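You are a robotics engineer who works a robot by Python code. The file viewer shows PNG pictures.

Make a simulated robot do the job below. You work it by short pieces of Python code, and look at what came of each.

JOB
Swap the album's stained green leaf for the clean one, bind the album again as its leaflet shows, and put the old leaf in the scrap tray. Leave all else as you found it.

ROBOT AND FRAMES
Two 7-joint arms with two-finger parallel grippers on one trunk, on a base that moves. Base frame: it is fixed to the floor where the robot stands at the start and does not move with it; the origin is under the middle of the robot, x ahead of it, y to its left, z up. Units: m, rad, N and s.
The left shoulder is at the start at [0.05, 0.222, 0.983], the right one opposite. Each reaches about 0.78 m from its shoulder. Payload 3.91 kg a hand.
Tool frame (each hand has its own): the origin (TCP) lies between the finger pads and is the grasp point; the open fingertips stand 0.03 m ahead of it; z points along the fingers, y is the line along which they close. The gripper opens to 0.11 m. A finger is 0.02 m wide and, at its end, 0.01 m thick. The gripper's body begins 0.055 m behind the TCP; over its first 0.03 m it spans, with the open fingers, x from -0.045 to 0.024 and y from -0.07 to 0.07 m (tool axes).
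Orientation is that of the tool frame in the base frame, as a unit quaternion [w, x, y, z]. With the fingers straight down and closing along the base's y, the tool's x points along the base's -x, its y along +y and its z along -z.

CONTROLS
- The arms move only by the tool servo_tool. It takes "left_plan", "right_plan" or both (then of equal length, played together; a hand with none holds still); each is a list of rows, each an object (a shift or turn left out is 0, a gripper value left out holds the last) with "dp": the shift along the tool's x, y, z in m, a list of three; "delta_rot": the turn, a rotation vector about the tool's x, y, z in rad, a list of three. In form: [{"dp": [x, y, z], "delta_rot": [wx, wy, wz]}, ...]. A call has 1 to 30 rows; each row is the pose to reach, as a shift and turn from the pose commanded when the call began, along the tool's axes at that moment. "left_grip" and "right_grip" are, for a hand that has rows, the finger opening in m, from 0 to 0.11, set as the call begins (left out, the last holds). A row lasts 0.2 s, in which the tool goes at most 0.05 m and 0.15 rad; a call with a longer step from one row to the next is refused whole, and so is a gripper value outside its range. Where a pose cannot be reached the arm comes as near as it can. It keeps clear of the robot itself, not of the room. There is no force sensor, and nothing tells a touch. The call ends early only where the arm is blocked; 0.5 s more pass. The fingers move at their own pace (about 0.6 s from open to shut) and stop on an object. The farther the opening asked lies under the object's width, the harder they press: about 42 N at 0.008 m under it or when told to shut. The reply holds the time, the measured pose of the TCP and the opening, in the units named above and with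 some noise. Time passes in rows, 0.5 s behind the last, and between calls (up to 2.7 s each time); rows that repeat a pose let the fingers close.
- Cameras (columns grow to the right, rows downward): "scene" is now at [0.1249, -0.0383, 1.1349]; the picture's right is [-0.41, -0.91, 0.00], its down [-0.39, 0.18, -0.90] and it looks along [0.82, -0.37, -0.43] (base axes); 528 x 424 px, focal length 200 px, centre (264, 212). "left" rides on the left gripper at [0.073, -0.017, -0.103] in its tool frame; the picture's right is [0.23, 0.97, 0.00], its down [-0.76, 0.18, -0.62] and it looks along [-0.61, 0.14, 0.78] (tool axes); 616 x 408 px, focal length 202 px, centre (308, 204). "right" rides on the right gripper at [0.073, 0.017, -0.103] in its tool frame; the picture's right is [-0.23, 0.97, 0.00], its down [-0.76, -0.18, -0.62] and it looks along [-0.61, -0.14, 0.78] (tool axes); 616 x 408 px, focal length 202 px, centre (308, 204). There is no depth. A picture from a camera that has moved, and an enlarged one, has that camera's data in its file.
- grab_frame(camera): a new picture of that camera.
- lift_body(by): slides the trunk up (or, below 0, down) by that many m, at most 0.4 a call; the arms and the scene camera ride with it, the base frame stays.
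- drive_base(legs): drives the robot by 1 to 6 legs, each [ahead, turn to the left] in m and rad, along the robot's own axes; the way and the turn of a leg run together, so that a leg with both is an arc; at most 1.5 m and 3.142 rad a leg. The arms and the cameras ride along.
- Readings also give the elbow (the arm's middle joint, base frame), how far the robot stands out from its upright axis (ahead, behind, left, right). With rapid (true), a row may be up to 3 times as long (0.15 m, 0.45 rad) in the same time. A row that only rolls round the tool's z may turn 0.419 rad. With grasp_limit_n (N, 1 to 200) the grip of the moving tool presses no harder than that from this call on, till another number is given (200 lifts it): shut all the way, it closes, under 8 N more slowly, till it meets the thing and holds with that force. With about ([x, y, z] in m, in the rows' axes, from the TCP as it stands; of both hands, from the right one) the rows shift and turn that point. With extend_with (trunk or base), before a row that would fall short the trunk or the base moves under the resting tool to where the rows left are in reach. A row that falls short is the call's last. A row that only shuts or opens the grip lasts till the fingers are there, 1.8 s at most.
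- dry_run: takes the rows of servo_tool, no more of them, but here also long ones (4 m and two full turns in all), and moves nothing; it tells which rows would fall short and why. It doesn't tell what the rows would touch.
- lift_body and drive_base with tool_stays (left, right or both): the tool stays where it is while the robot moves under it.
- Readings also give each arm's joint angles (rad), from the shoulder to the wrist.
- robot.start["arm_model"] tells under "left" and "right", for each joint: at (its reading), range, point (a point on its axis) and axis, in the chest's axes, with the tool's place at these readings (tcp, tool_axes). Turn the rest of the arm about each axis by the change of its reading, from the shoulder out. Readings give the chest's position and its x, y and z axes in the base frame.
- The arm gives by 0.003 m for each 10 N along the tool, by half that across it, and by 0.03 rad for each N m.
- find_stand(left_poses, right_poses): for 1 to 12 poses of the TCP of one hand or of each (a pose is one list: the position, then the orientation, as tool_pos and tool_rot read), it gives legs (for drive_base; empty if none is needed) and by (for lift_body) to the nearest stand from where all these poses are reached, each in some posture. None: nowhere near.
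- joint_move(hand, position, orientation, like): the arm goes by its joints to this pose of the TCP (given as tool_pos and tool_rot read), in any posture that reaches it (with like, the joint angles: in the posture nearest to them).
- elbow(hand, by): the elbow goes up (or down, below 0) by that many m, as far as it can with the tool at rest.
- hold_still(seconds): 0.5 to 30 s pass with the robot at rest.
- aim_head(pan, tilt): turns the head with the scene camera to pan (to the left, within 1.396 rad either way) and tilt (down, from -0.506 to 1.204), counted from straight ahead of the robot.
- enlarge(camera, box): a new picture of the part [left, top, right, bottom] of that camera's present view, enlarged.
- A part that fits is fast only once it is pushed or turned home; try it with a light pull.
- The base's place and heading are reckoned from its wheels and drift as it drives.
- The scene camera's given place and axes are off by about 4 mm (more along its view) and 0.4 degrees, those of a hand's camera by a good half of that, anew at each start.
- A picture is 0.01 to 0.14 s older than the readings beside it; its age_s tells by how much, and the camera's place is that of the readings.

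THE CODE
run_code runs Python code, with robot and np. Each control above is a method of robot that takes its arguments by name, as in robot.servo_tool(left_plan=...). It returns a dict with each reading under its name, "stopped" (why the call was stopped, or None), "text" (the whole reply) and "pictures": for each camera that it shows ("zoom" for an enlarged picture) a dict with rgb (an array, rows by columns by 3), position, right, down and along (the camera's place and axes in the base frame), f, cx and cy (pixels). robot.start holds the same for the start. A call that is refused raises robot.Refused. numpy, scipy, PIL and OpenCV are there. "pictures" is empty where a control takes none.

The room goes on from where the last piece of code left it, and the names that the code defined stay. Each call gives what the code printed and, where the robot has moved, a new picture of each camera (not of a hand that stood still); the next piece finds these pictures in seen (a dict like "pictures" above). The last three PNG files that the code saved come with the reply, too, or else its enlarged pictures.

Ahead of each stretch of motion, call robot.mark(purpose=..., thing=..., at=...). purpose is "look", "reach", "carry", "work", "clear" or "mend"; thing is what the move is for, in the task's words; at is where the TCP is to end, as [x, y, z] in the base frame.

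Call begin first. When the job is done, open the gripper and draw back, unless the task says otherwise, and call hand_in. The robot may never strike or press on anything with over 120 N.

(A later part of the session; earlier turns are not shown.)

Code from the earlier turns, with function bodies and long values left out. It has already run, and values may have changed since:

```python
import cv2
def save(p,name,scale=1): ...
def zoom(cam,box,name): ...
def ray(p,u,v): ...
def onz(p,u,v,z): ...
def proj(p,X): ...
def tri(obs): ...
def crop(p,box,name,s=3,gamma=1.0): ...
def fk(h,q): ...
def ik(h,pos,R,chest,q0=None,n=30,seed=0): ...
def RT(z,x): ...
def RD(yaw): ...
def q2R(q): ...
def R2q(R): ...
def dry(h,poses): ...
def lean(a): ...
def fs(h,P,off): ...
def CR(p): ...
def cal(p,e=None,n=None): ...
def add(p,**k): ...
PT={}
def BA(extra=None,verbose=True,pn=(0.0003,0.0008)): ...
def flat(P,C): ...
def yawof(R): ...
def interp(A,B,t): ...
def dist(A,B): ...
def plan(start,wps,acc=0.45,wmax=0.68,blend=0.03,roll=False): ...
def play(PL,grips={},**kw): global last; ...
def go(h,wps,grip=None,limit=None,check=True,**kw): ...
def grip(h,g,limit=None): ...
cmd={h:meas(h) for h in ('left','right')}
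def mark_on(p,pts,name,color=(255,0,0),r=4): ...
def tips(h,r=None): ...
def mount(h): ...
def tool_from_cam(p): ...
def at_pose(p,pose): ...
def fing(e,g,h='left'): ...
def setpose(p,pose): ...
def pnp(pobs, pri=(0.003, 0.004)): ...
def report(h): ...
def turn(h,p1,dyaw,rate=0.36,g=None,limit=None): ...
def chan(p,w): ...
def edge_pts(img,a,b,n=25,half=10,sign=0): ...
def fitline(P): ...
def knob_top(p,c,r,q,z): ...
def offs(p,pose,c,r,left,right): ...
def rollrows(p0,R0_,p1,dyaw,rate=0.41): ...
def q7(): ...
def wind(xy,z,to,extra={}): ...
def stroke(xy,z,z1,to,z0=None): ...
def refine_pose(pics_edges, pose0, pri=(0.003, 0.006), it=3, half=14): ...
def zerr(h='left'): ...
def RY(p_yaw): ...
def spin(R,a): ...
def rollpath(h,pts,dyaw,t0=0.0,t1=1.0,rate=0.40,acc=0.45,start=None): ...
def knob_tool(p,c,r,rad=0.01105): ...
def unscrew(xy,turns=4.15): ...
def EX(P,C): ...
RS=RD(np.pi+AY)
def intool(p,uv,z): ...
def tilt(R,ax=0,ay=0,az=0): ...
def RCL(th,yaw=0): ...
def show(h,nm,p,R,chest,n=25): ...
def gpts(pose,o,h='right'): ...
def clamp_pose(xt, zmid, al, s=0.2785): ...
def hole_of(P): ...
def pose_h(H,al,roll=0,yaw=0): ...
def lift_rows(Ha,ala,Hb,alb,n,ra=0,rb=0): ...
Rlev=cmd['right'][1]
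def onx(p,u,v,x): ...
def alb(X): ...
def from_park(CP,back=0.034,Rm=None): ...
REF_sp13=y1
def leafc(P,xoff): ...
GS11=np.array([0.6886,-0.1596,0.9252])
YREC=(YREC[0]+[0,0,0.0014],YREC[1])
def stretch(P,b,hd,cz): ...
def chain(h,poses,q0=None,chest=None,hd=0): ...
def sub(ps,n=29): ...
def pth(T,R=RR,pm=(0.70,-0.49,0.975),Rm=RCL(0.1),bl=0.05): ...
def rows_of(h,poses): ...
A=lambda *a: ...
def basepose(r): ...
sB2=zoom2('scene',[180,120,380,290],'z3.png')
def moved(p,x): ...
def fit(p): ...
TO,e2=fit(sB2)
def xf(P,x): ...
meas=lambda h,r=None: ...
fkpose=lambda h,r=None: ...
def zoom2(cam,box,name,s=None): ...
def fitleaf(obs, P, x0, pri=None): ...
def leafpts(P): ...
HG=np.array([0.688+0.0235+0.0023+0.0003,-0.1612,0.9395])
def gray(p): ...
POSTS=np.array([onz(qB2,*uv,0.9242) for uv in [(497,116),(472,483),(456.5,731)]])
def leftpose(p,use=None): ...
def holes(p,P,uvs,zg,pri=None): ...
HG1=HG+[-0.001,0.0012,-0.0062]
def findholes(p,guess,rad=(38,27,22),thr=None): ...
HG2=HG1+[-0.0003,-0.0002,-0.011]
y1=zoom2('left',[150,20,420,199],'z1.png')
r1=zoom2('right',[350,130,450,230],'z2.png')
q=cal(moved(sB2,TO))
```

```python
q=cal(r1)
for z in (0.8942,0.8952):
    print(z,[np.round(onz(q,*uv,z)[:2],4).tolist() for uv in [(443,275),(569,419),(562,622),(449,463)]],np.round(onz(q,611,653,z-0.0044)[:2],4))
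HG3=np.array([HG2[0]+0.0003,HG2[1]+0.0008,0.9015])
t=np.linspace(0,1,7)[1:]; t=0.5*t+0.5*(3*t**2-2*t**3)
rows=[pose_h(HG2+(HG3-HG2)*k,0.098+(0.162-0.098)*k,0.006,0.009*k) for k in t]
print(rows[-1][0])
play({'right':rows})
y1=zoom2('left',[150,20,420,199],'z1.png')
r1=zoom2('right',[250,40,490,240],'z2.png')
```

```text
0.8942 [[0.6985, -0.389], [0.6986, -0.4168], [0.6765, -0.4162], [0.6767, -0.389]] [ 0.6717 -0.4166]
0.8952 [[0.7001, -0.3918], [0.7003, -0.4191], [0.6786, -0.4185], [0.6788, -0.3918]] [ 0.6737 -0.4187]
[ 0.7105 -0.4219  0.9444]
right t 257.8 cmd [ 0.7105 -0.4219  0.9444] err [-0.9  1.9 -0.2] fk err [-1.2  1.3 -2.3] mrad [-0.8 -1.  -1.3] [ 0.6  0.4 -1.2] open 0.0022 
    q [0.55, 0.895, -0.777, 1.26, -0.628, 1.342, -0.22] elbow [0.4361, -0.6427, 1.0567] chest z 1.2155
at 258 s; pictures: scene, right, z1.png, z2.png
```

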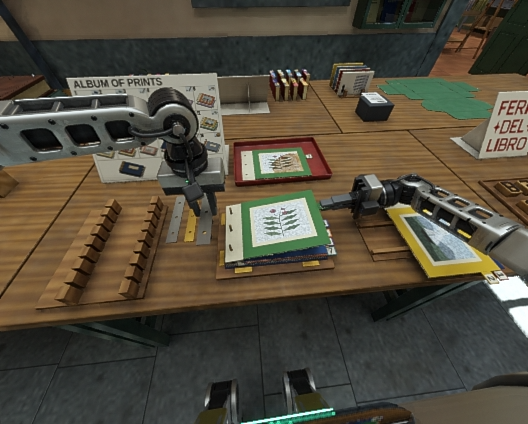

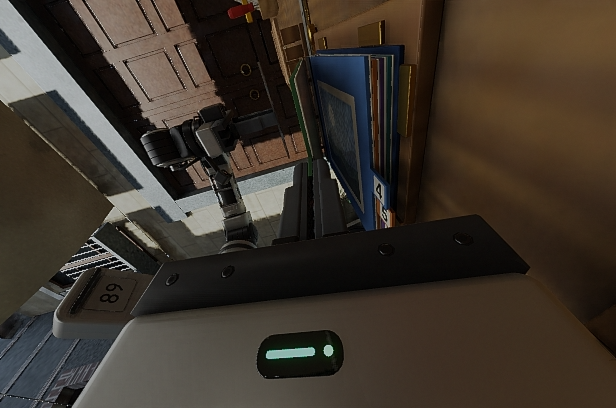

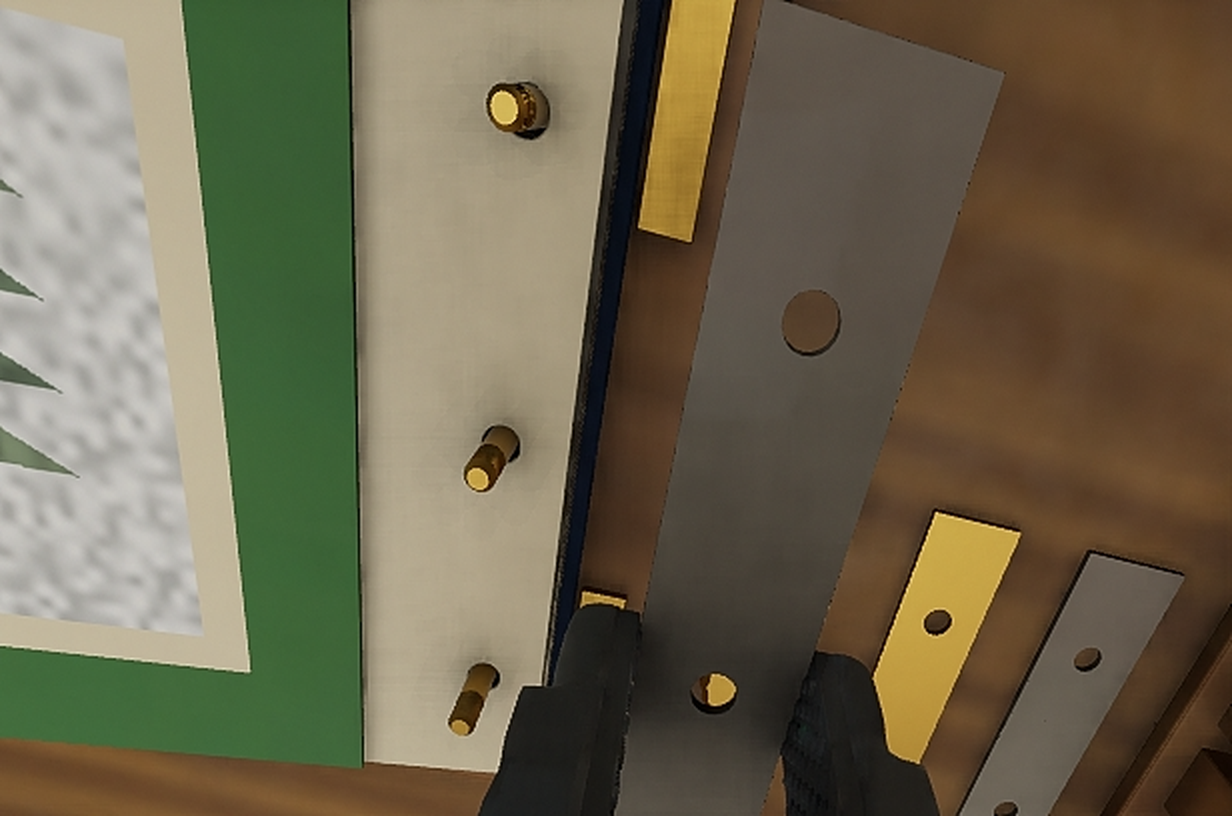

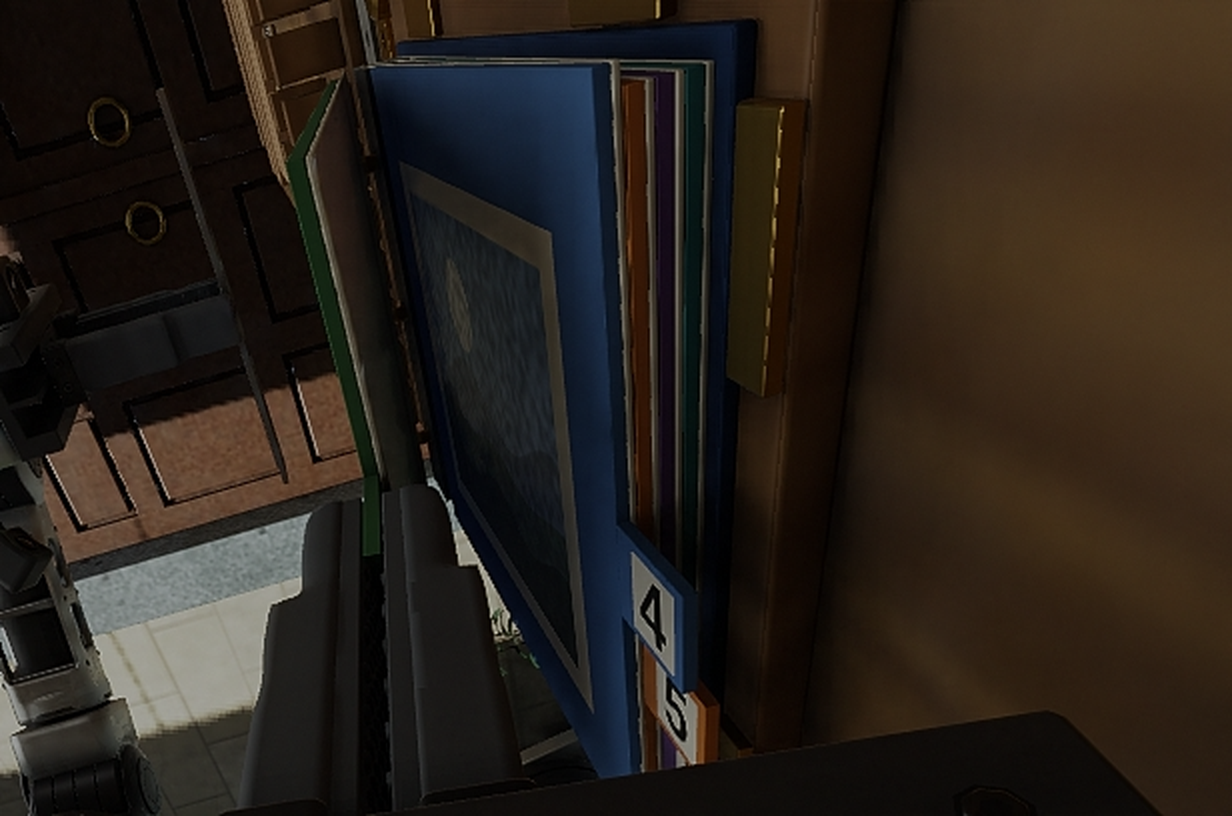

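```python
PG=(cmd['right'][0]+[0,0,-0.0014],cmd['right'][1])
play({'right':[PG,PG,PG]},{'right':0.095})
y1=zoom2('left',[150,20,420,199],'z1.png')
r1=zoom2('right',[330,110,480,240],'z2.png')
s1=zoom2('scene',[270,185,370,265],'z3.png')
```

```text
right t 258.9 cmd [ 0.7105 -0.4219  0.943 ] err [-0.2  1.  -0.5] fk err [-0.4  1.5 -1.3] mrad [-3.7 -2.5 -2.6] [-3.2 -2.1 -2.1] open 0.0956 
    q [0.552, 0.894, -0.778, 1.26, -0.632, 1.339, -0.22] elbow [0.4361, -0.6427, 1.0567] chest z 1.2155
at 259 s; pictures: scene, right, z1.png, z2.png, z3.png
```

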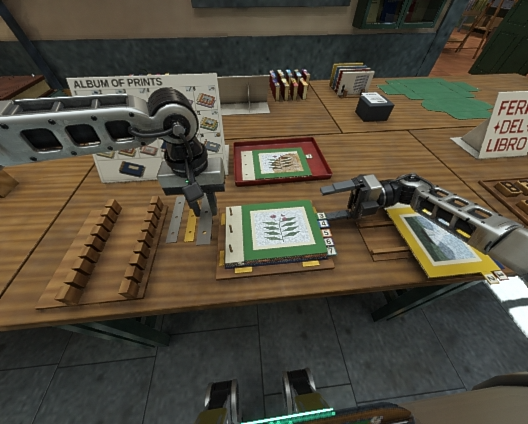

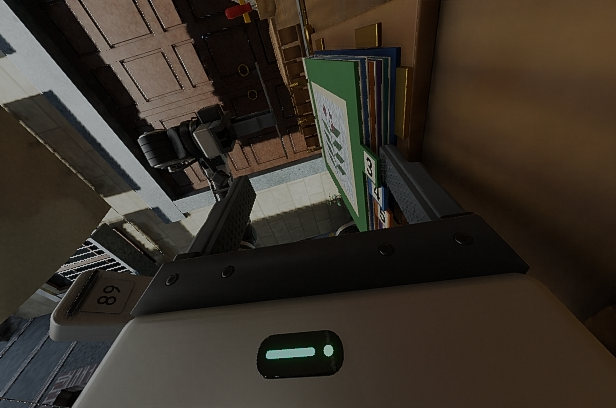

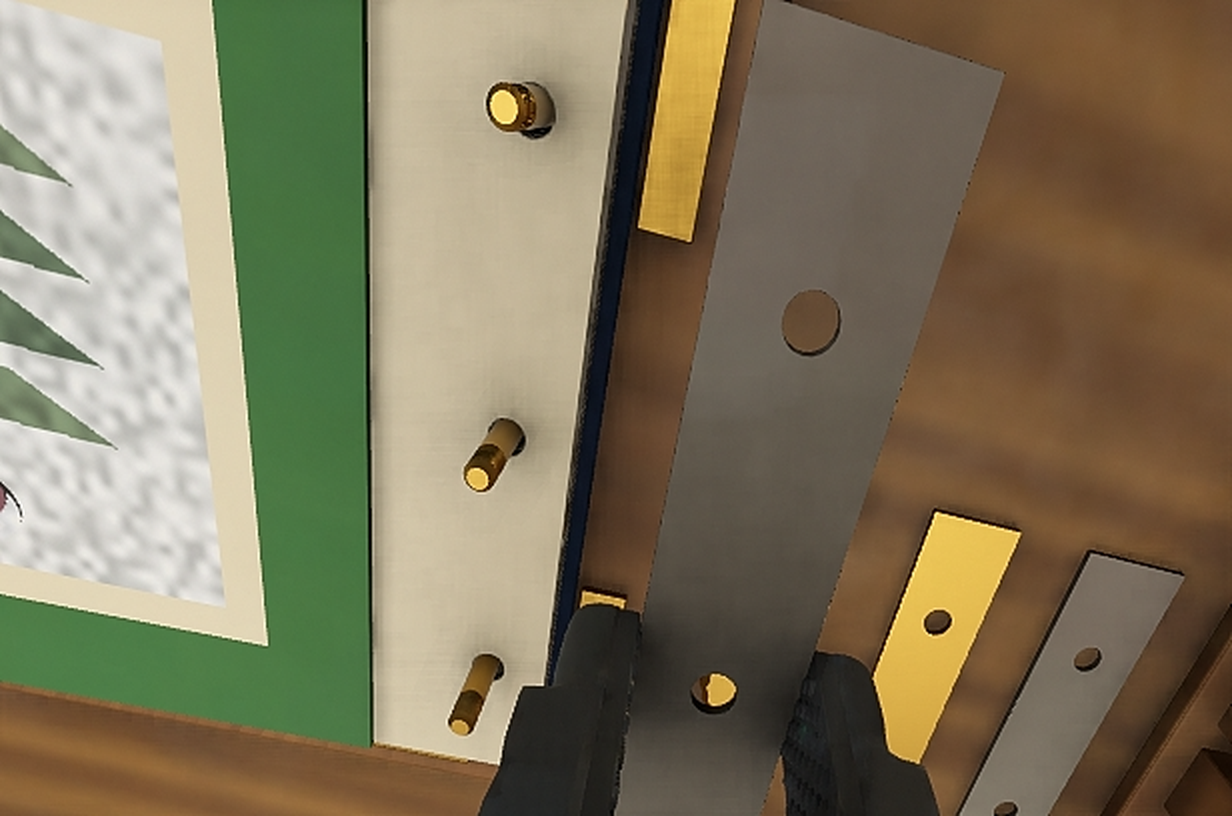

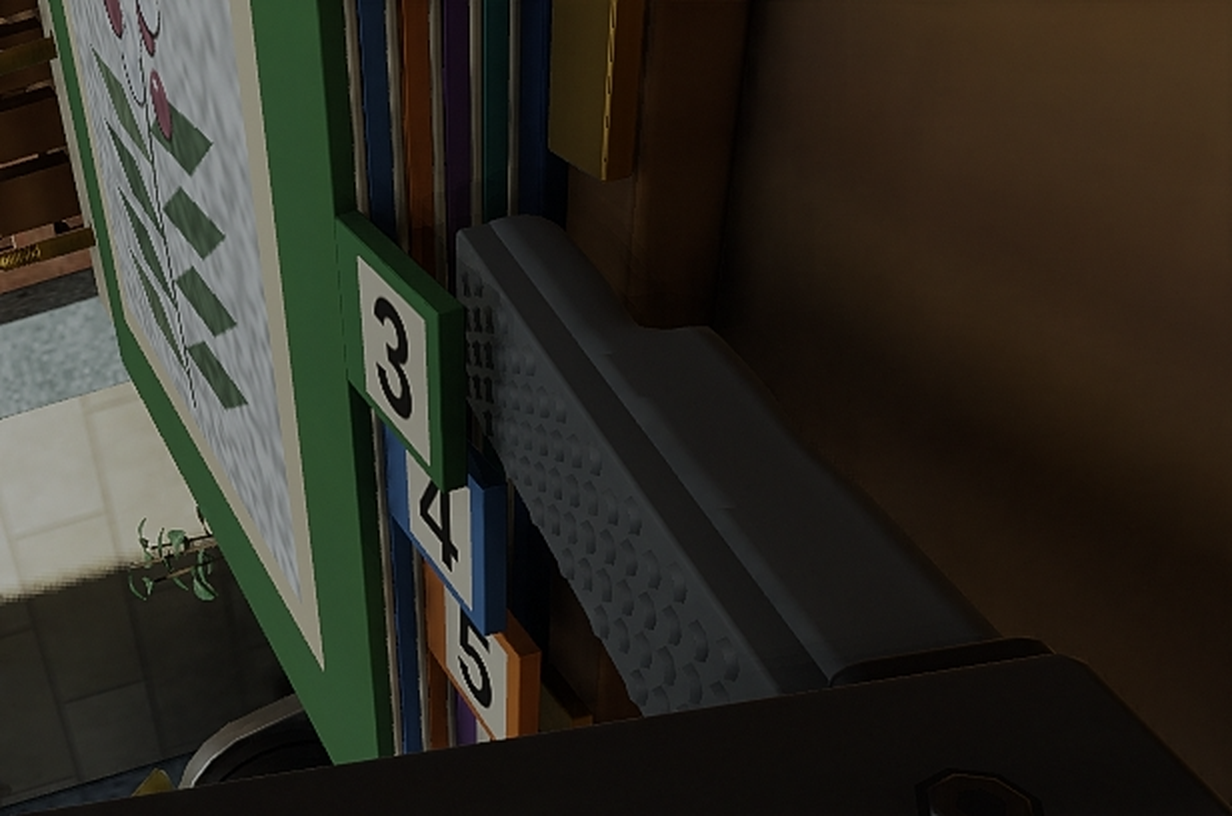

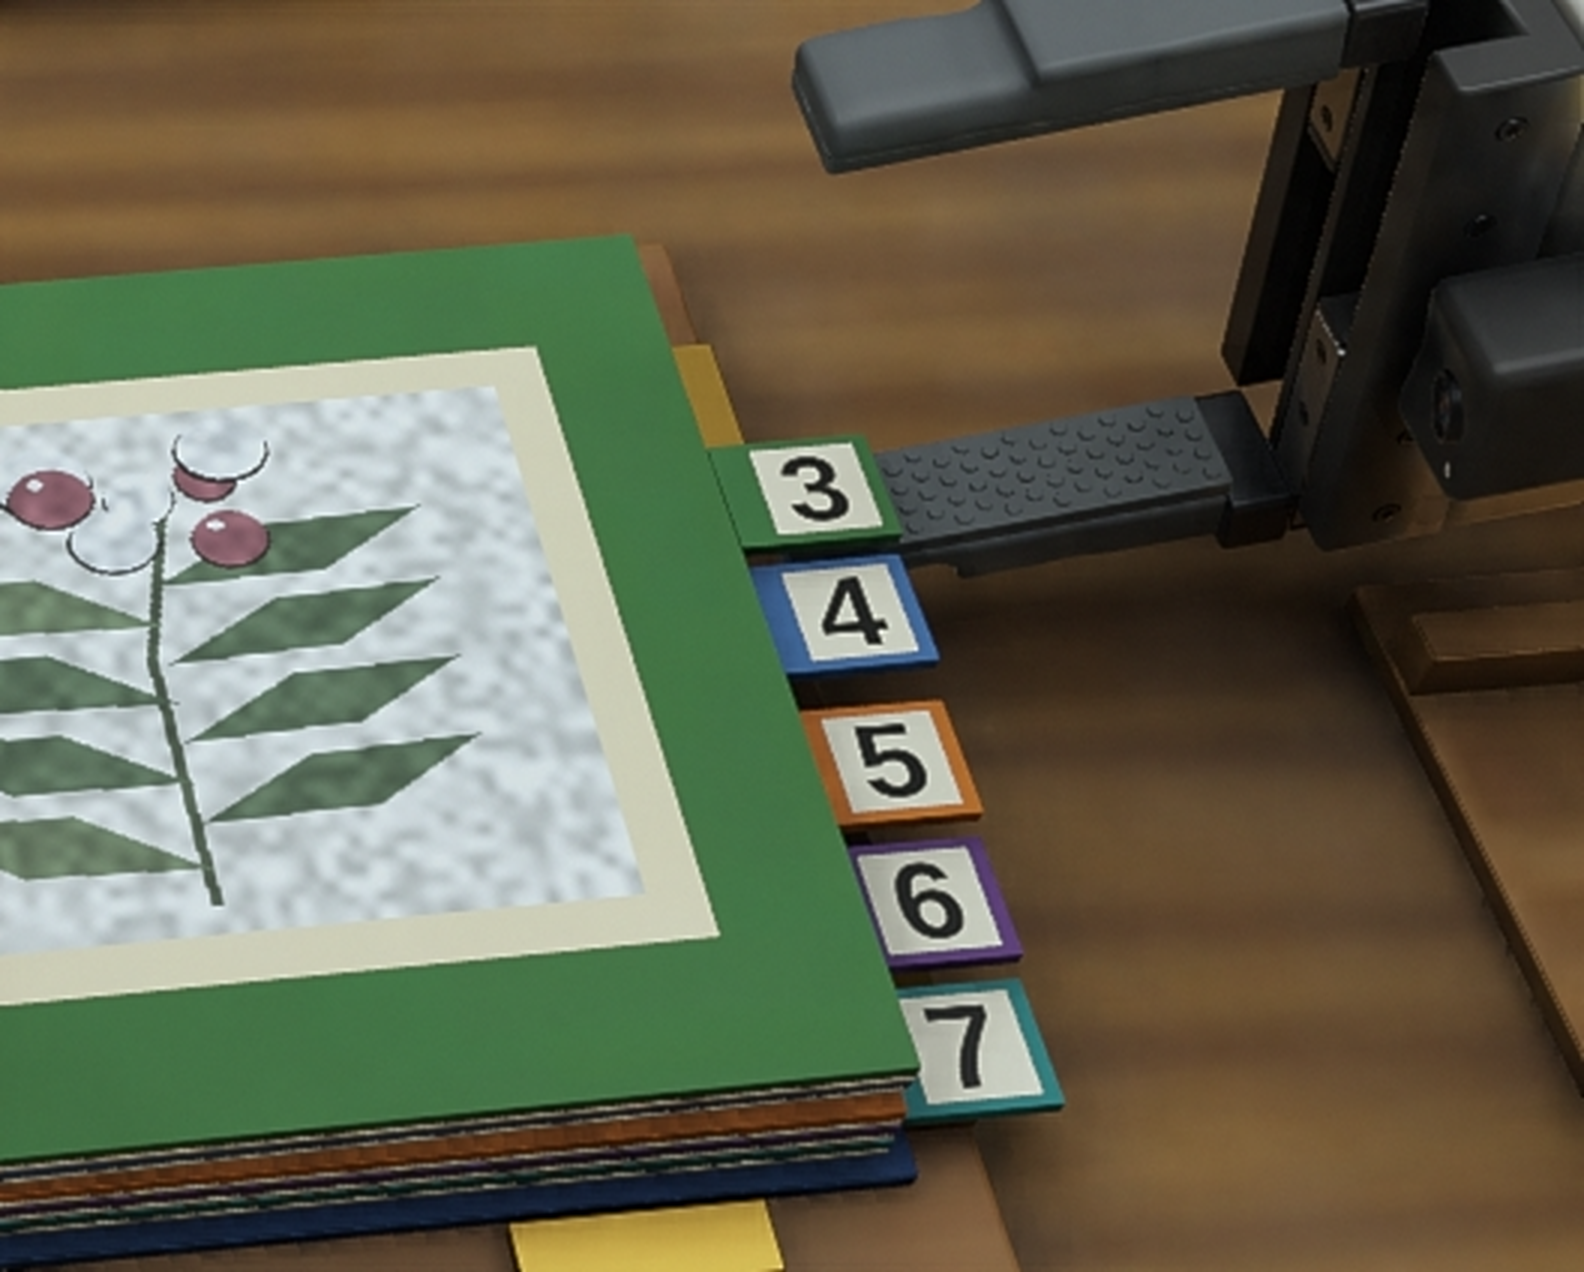

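```python
PN=(PG[0]+[-0.0052,0,0.0003],PG[1])
robot.mark(purpose='mend',thing='blue leaf (tab 4)',at=[float(v) for v in PN[0]])
go('right',[(PN[0],PN[1],0.015)])
r1=zoom2('right',[330,110,480,240],'z2.png')
s1=zoom2('scene',[270,185,370,265],'z3.png')
```

```text
right t 259.5 cmd [ 0.7053 -0.4219  0.9433] err [-0.7  1.  -1.3] fk err [-0.9  1.8 -1.4] mrad [-6.5 -2.5 -2.5] [-3.4 -3.1 -2.9] open 0.0956 
    q [0.532, 0.911, -0.773, 1.29, -0.625, 1.325, -0.223] elbow [0.4291, -0.6436, 1.0557] chest z 1.2155
at 260 s; pictures: scene, right, z2.png, z3.png
```

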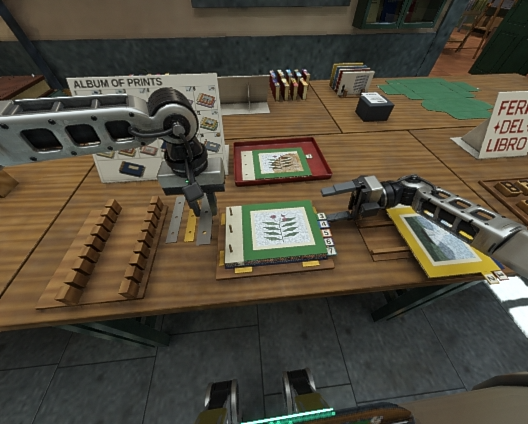

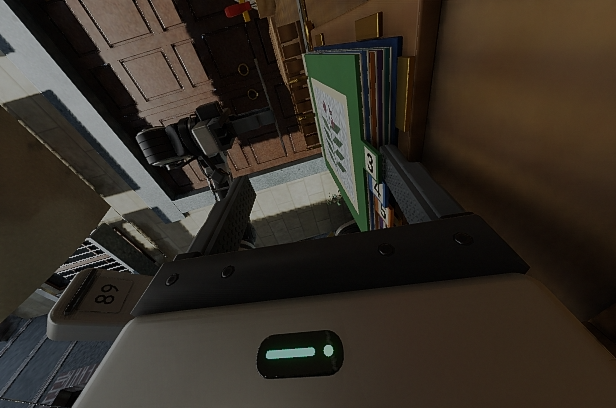

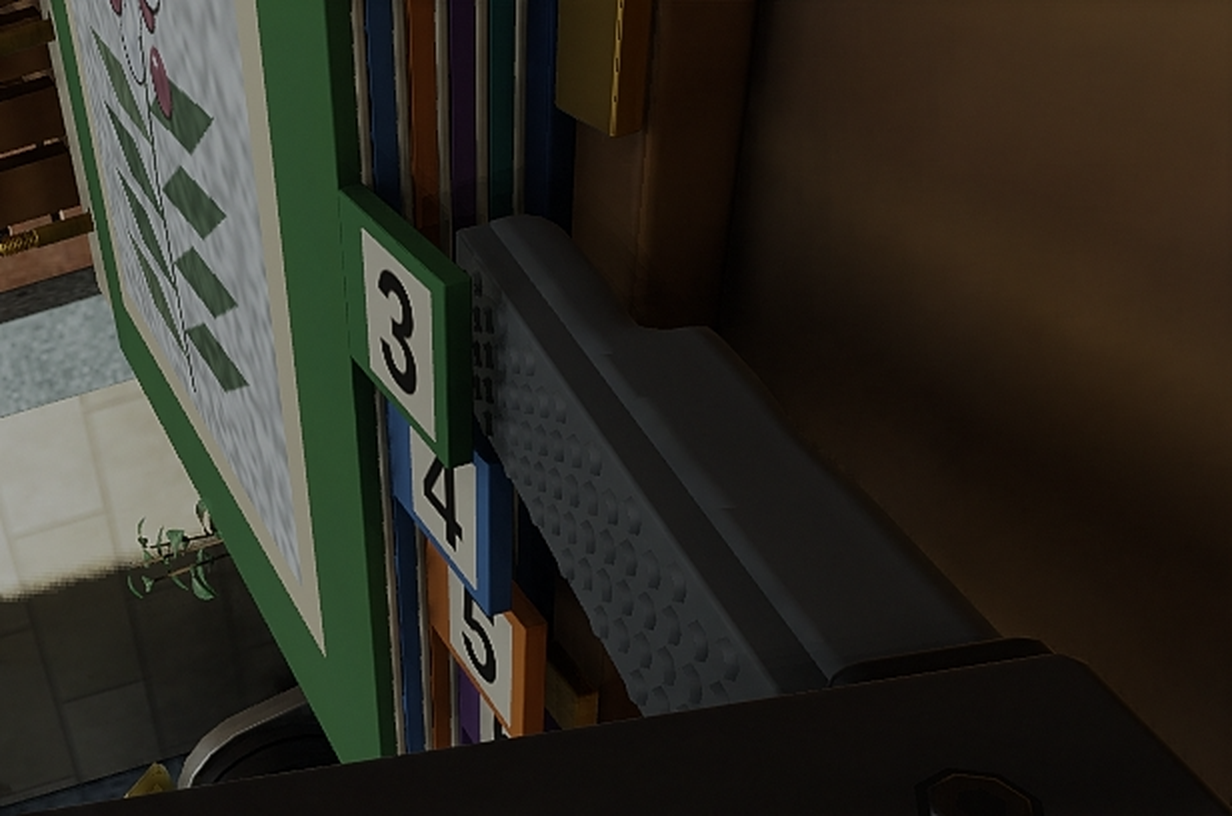

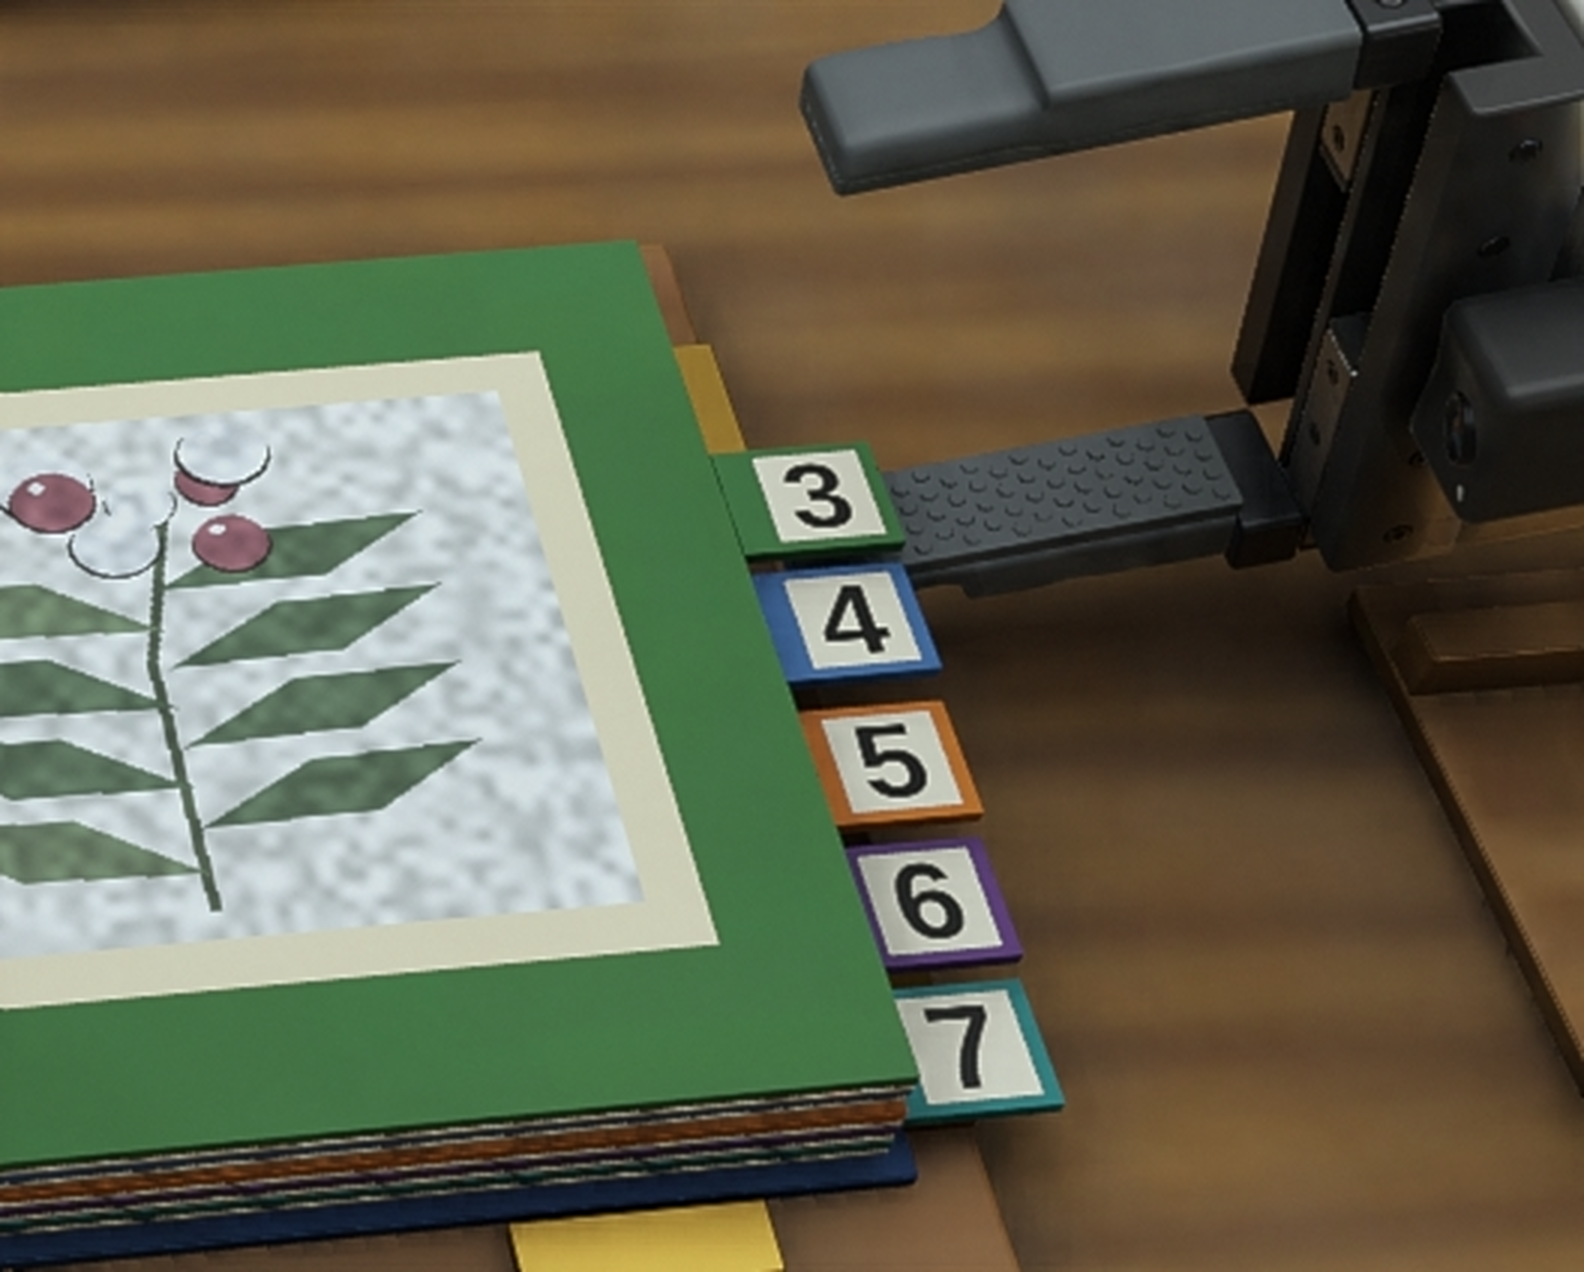

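```python
a=cmd['right']; R_=a[1]
pr=[(a[0]+[-0.0016,0,0],R_),(a[0]+[-0.0016,0,0],R_)]+plan((a[0]+[-0.0016,0,0],R_),[(a[0]+[0.003,0,0]-R_[:,2]*0.003,R_,0.04,0.002),(a[0]+[0.003,0,0]-R_[:,2]*0.034,R_,0.08,0.008),(a[0]+[0.0,-0.01,0.03]-R_[:,2]*0.04,R_,0.12)])
HS11=GS11+[0.0002,-0.0002,0.0338]
pl=plan(cmd['left'],[(HS11+[0,0,0.02],RS,0.1,0.015),(HS11,RS,0.05)])
print(len(pr),len(pl))
robot.mark(purpose='carry',thing='spacer for the green leaf',at=[float(v) for v in GS11])
play({'right':pr,'left':pl})
y1=zoom2('left',[150,20,450,235],'z1.png')
y2=zoom2('left',[290,70,370,125],'z2.png')
r1=zoom2('right',[230,80,380,180],'z3.png')
```

```text
7 6
right t 261.3 cmd [ 0.7049 -0.4714  0.9798] err [-1.1 -0.1  0.8] fk err [-0.9 -0.6  0.1] mrad [-6.5 -2.5 -2.5] [-4.9  0.4 -4.5] open 0.0956 
    q [0.565, 1.009, -0.728, 1.26, -0.572, 1.445, -0.188] elbow [0.4234, -0.6616, 1.0829] chest z 1.2155 
left t 261.3 cmd [ 0.6888 -0.1598  0.959 ] err [-0.9 -1.1 -1.9] fk err [-1.9 -0.5 -2. ] mrad [0.  0.  2.6] [0.6 0.9 2.3] open 0.027 
    q [1.489, 0.361, -1.695, 1.688, -1.665, 1.429, -1.82] elbow [0.6028, 0.1119, 1.1914] chest z 1.2155
at 261 s; pictures: scene, right, left, z1.png, z2.png, z3.png
```

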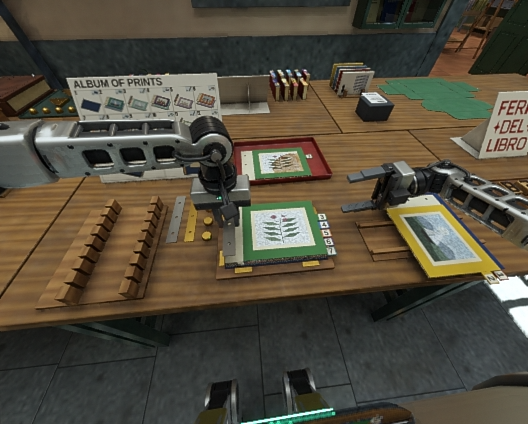

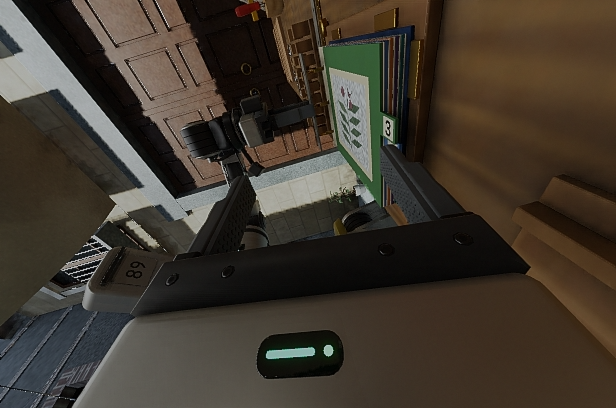

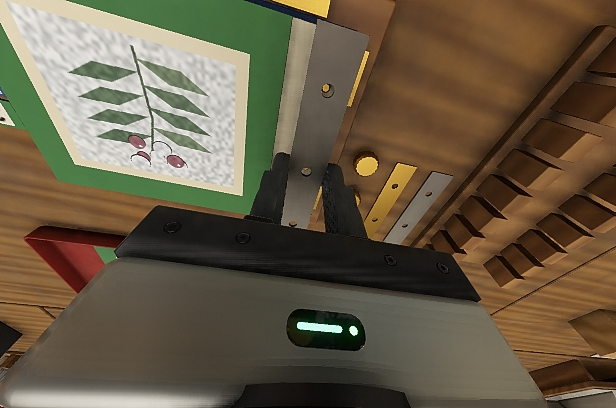

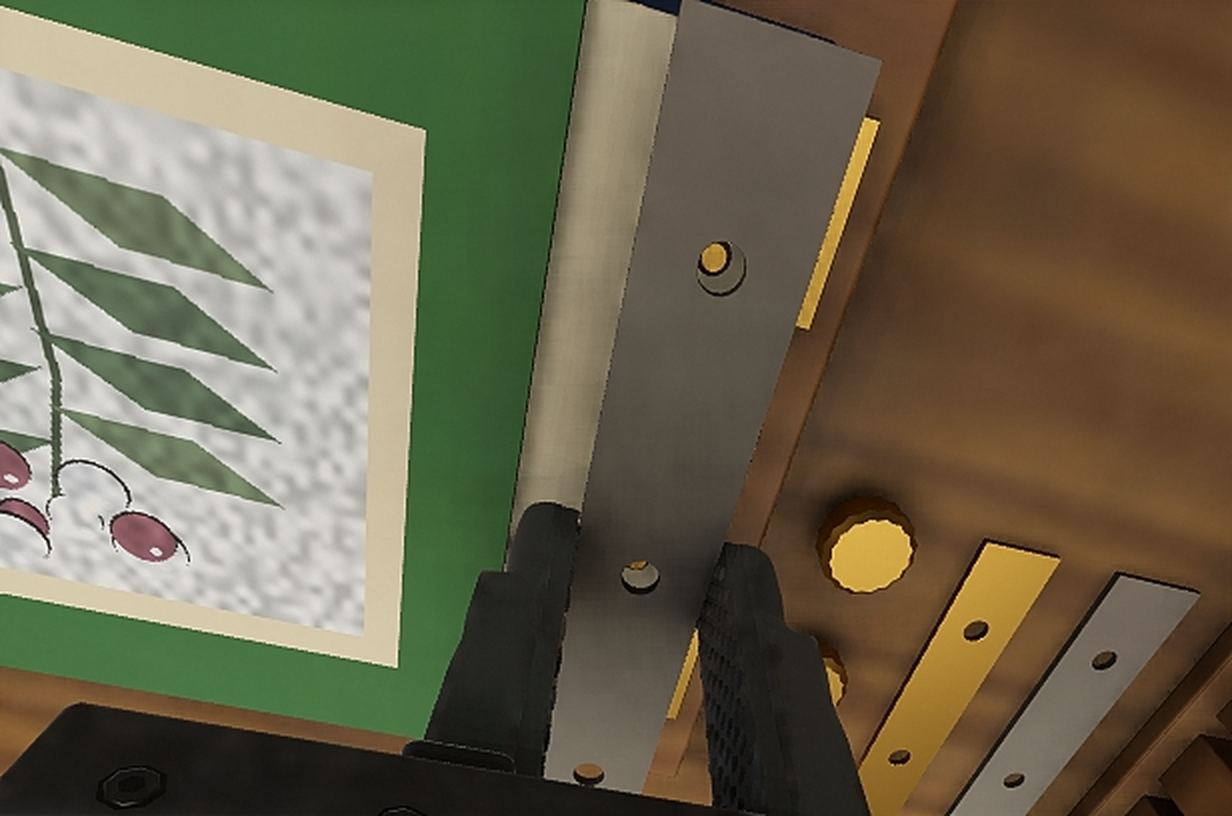

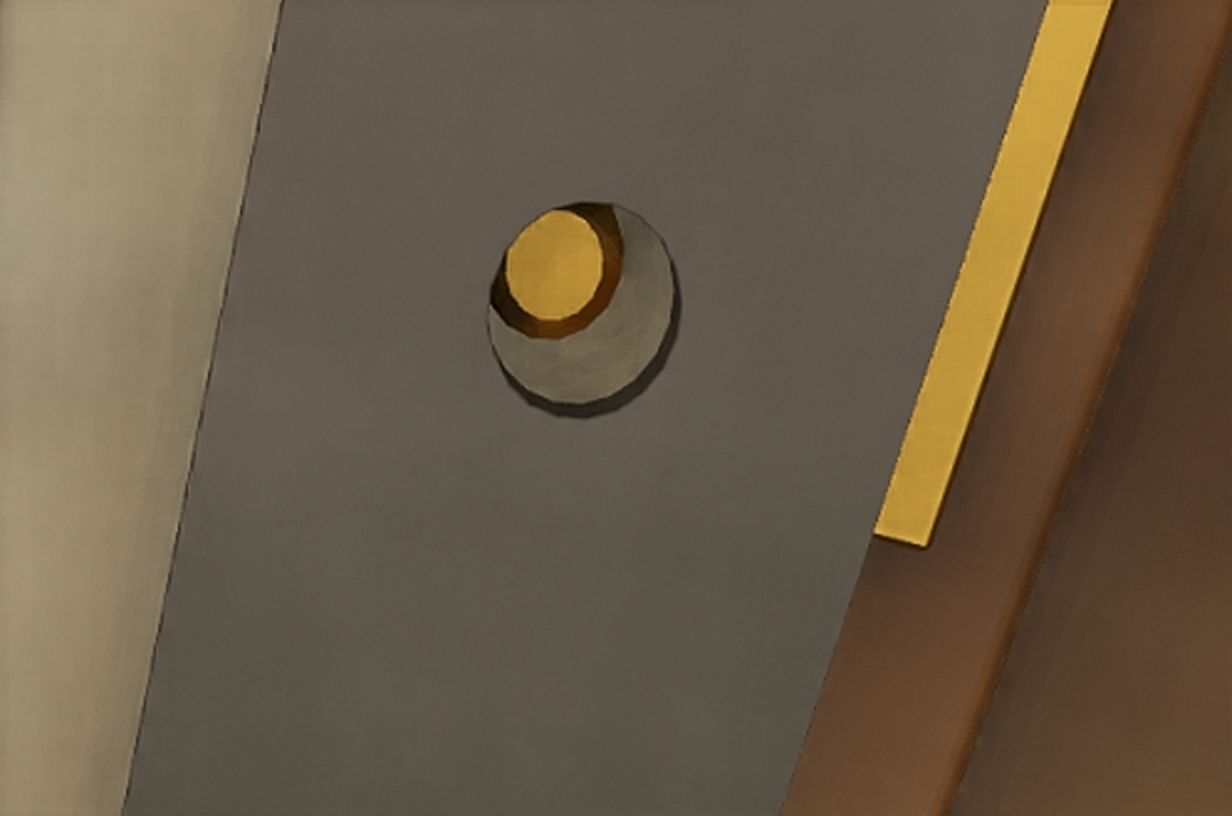

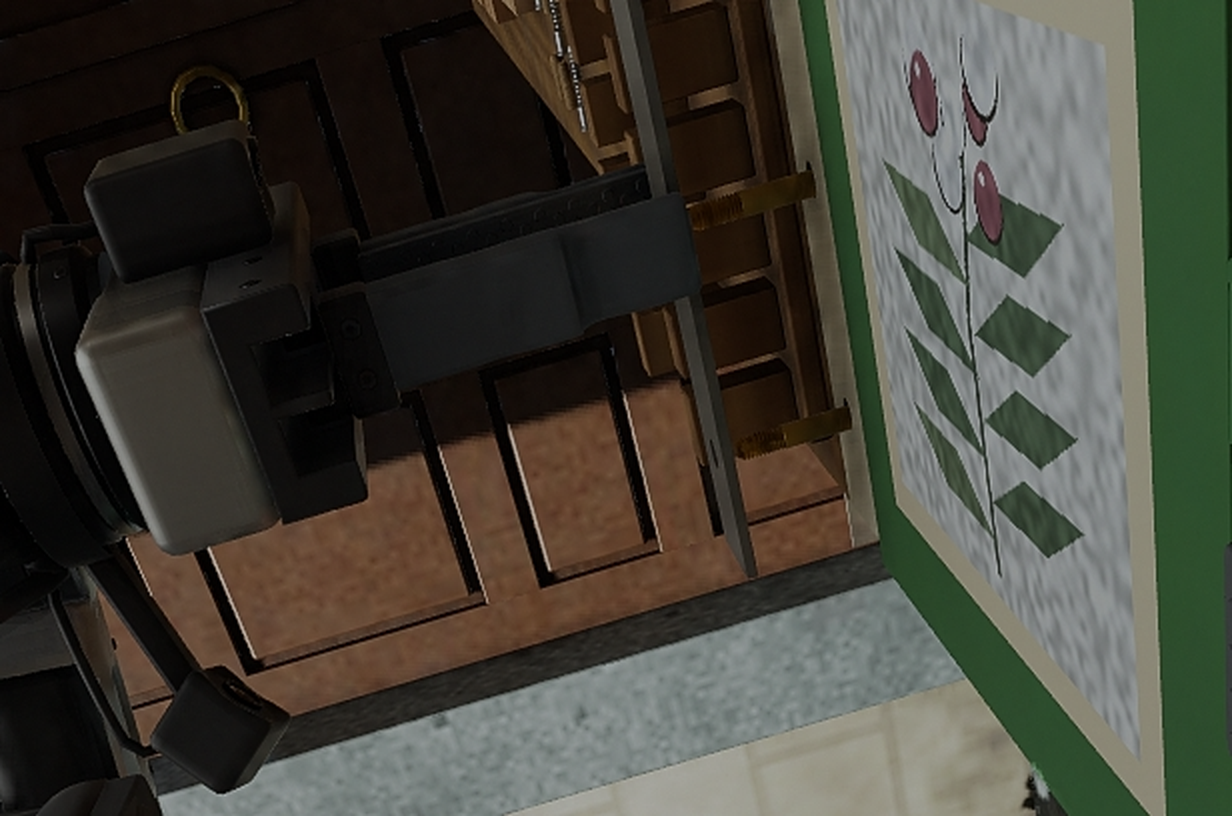

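```python
def stripoff(p,posts,hs,zt):
    # posts: {index: pixel}; hs: hole pixels; zt: height of the top face under the TCP
    ob=[(p,POSTS[i],A(*uv)) for i,uv in posts.items()]+[(p,PT['bLa'],A(*p['bLa'])),(p,PT['bLb'],A(*p['bLb']))]
    for o in ob: o[0]['sig']=1.0
    P,x,r=pnp(ob,pri=(0.0015,0.003)); q=cal(at_pose(p,P))
    X=[onz(q,*uv,P[0][2]-zt) for uv in hs]
    return np.round(x*1000,1),round(r,2),np.round([(Xi-Pi)*1000 for Xi,Pi in zip(X,POSTS)],2)
y1['bLa']=(880,120); y1['bLb']=(811,329)
print(stripoff(y1,{0:(713.7,256.5)},[(721.5,268),(640.5,577),(589,774)],0.0274))
REF_sp13['bLa']=(881,121); REF_sp13['bLb']=(811,330)
print(stripoff(REF_sp13,{0:(714,257.5)},[(723.5,263.5),(641.5,574),(589,771.5)],0.0273))
```

```text
(array([-0.8,  0.3, -1.2, -2.6, -2. , -1.9]), np.float64(0.75), array([[ 0.51,  0.78,  6.21],
       [ 0.29,  0.88,  6.21],
       [-0.13,  0.71,  6.21]]))
(array([-0.7,  0.6, -1.5, -2.9, -2. , -1.2]), np.float64(0.69), array([[-0.25,  0.84,  6.  ],
       [-0.56,  0.9 ,  6.  ],
       [-1.16,  0.58,  6.  ]]))
at 261 s; pictures: none, as the robot has not moved
```

```python
XY11=HS11[:2]+[-0.0001,-0.0006]
pl=plan(cmd['left'],[(np.r_[XY11,0.956],RS,0.015,0.001),(np.r_[XY11,0.947],RS,0.015)])
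def to_park(P,back=0.036):
    pre=P[0]-P[1][:,2]*back
    return plan(cmd['right'],[((0.60,-0.62,0.99),spin(Rlev,-0.8),0.22,0.08),(pre+[-0.004,0,0.10],P[1],0.22,0.04),(pre,P[1],0.15)],acc=0.4)
pr=to_park(YREC)
print(len(pr),dry('right',pr),[ (round(g[:,2].min(),3),round(g[g[:,2].argmin(),0],3)) for g in [gpts(P,0.016) for P in pr]])
robot.mark(purpose='reach',thing='yellow leaf (tab 2)',at=[float(v) for v in YREC[0]])
play({'right':pr,'left':pl},{'right':0.016})
y1=zoom2('left',[150,20,450,235],'z1.png')
r1=zoom2('right',[270,50,390,180],'z2.png')
```

```text
17 every row is in reach [(np.float64(0.919), np.float64(0.723)), (np.float64(0.919), np.float64(0.662)), (np.float64(0.919), np.float64(0.641)), (np.float64(0.919), np.float64(0.617)), (np.float64(0.919), np.float64(0.595)), (np.float64(0.919), np.float64(0.574)), (np.float64(0.919), np.float64(0.586)), (np.float64(0.919), np.float64(0.506)), (np.float64(0.918), np.float64(0.468)), (np.float64(0.918), np.float64(0.43)), (np.float64(0.919), np.float64(0.393)), (np.float64(0.919), np.float64(0.358)), (np.float64(0.911), np.float64(0.327)), (np.float64(0.88), np.float64(0.319)), (np.float64(0.85), np.float64(0.321)), (np.float64(0.827), np.float64(0.321)), (np.float64(0.819), np.float64(0.322))]
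right t 265.3 cmd [ 0.442  -0.7233  0.8893] err [-0.1  1.2 -0.5] fk err [-1.2  0.1  0.7] mrad [-11.   -5.9  -2.3] [-9.5 -5.2 -3.3] open 0.016 
    q [-0.398, 1.489, -1.358, 1.543, 1.566, 1.765, -1.625] elbow [0.306, -0.714, 1.1723] chest z 1.2141 
left t 265.3 cmd [ 0.6887 -0.1604  0.947 ] err [-1.8 -1.5 -2. ] fk err [-2.1 -1.9 -0.4] mrad [0.  0.  2.6] [-0.5  0.3  1.9] open 0.027 
    q [1.473, 0.354, -1.705, 1.679, -1.681, 1.414, -1.819] elbow [0.6044, 0.1132, 1.1826] chest z 1.2141
at 265 s; pictures: scene, right, left, z1.png, z2.png
```

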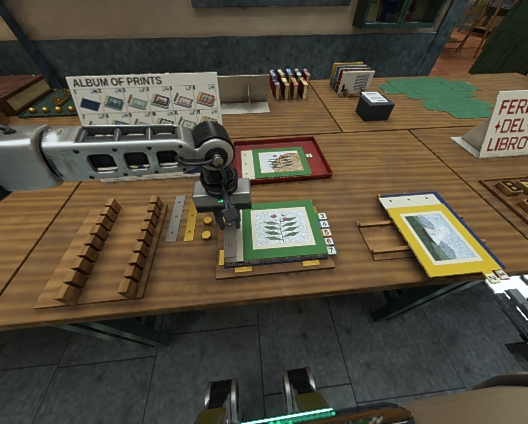

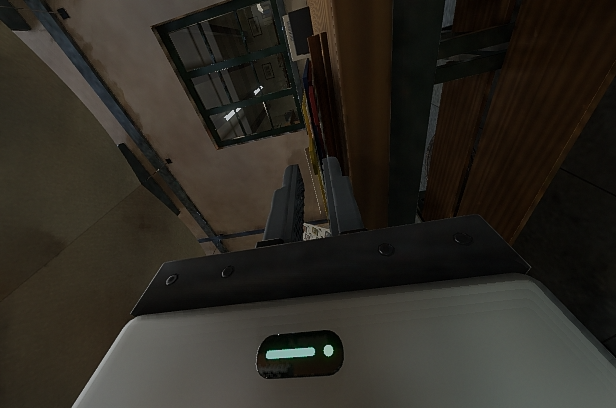

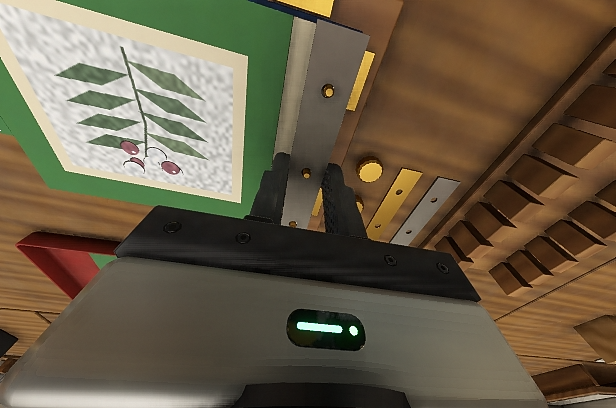

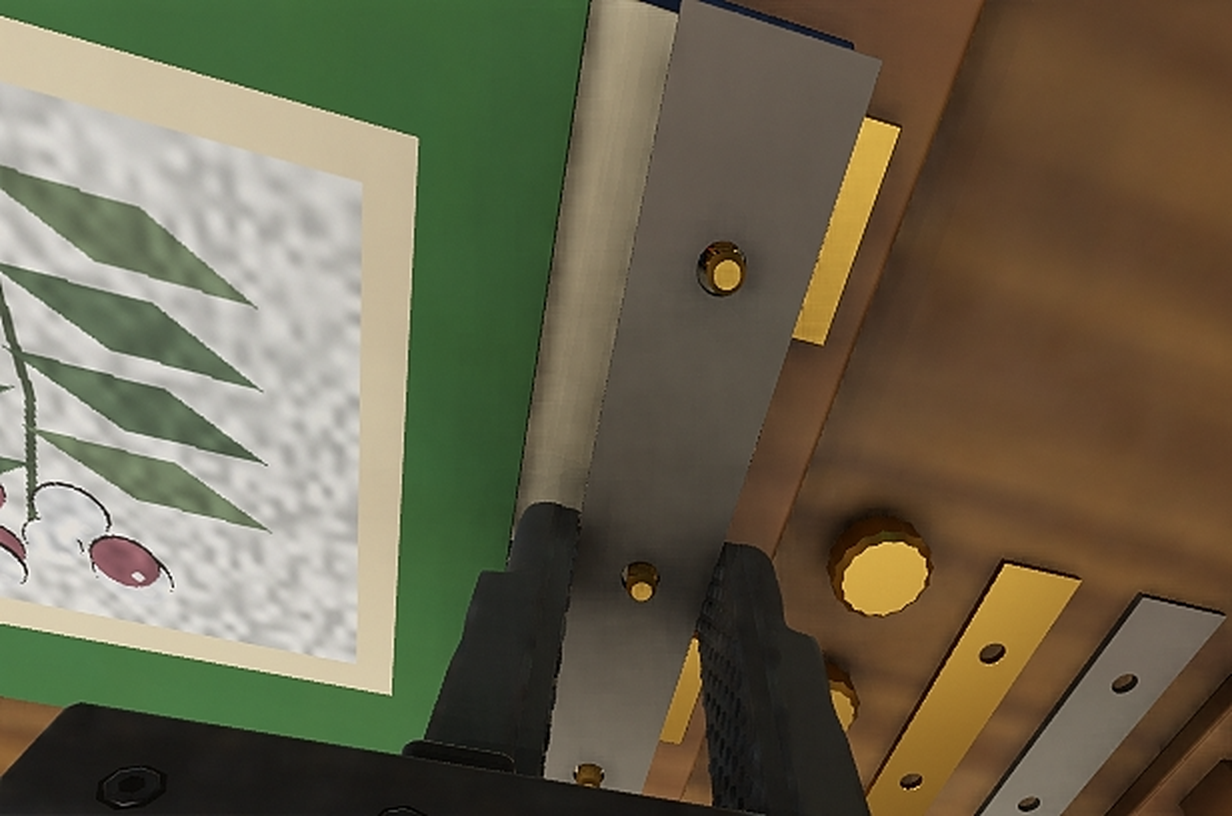

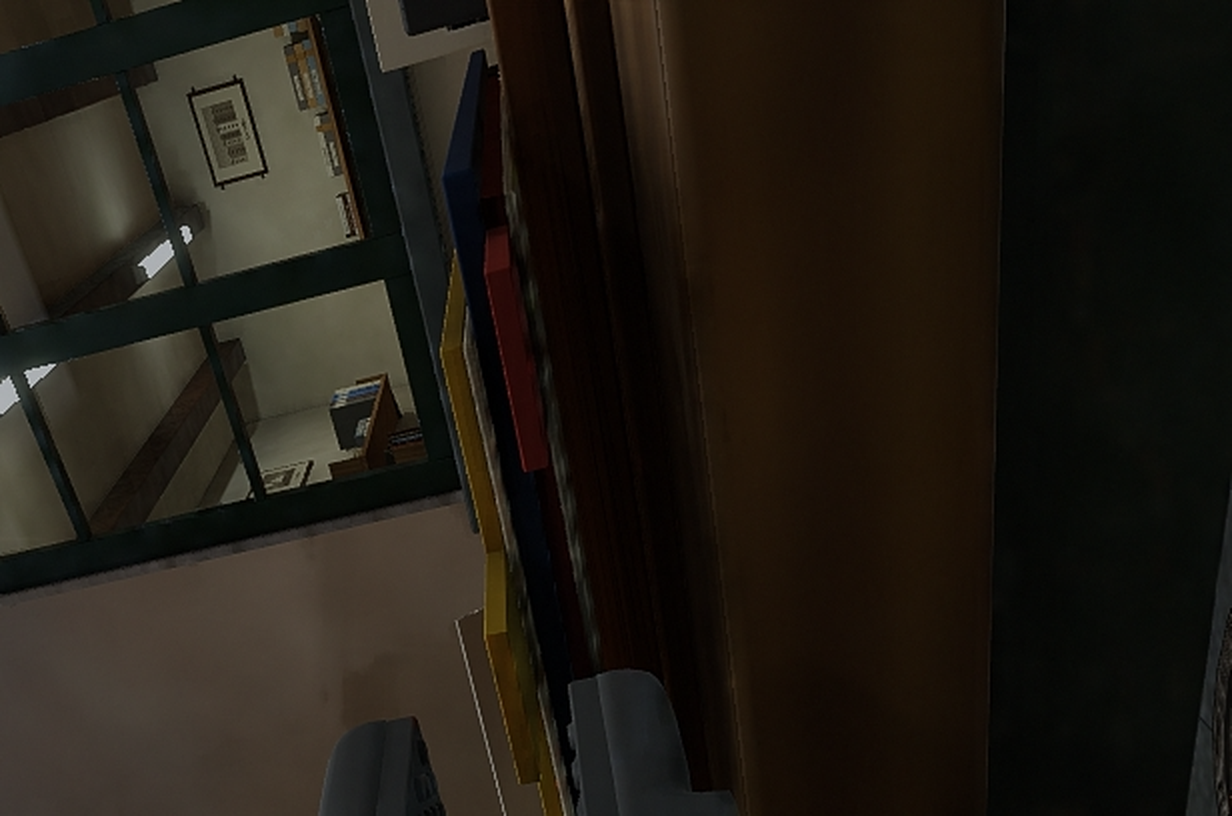

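```python
robot.mark(purpose='carry',thing='spacer for the green leaf',at=[float(XY11[0]),float(XY11[1]),0.9256])
play({'left':plan(cmd['left'],[(np.r_[XY11+[0,0.0003],0.9256],RS,0.03)]),'right':plan(cmd['right'],[(YREC[0],YREC[1],0.05)])})
y1=zoom2('left',[150,20,450,235],'z1.png')
r1=zoom2('right',[270,70,390,200],'z2.png')
```

```text
left t 266.8 cmd [ 0.6887 -0.1601  0.9256] err [-2.4 -0.6  0.6] fk err [-2.5 -2.1 -0.1] mrad [0.  0.  2.6] [-0.5  1.  -0.1] open 0.027 
    q [1.436, 0.347, -1.728, 1.658, -1.716, 1.381, -1.826] elbow [0.6041, 0.1069, 1.1714] chest z 1.2141 
right t 266.8 cmd [ 0.478  -0.724   0.8894] err [-0.1  1.8  1.7] fk err [-0.4  1.4  1. ] mrad [-9.  -5.9 -2.3] [-6.  -5.5 -2.3] open 0.016 
    q [-0.34, 1.508, -1.306, 1.567, 1.571, 1.655, -1.628] elbow [0.3119, -0.7164, 1.1775] chest z 1.2141
at 267 s; pictures: scene, right, left, z1.png, z2.png
```

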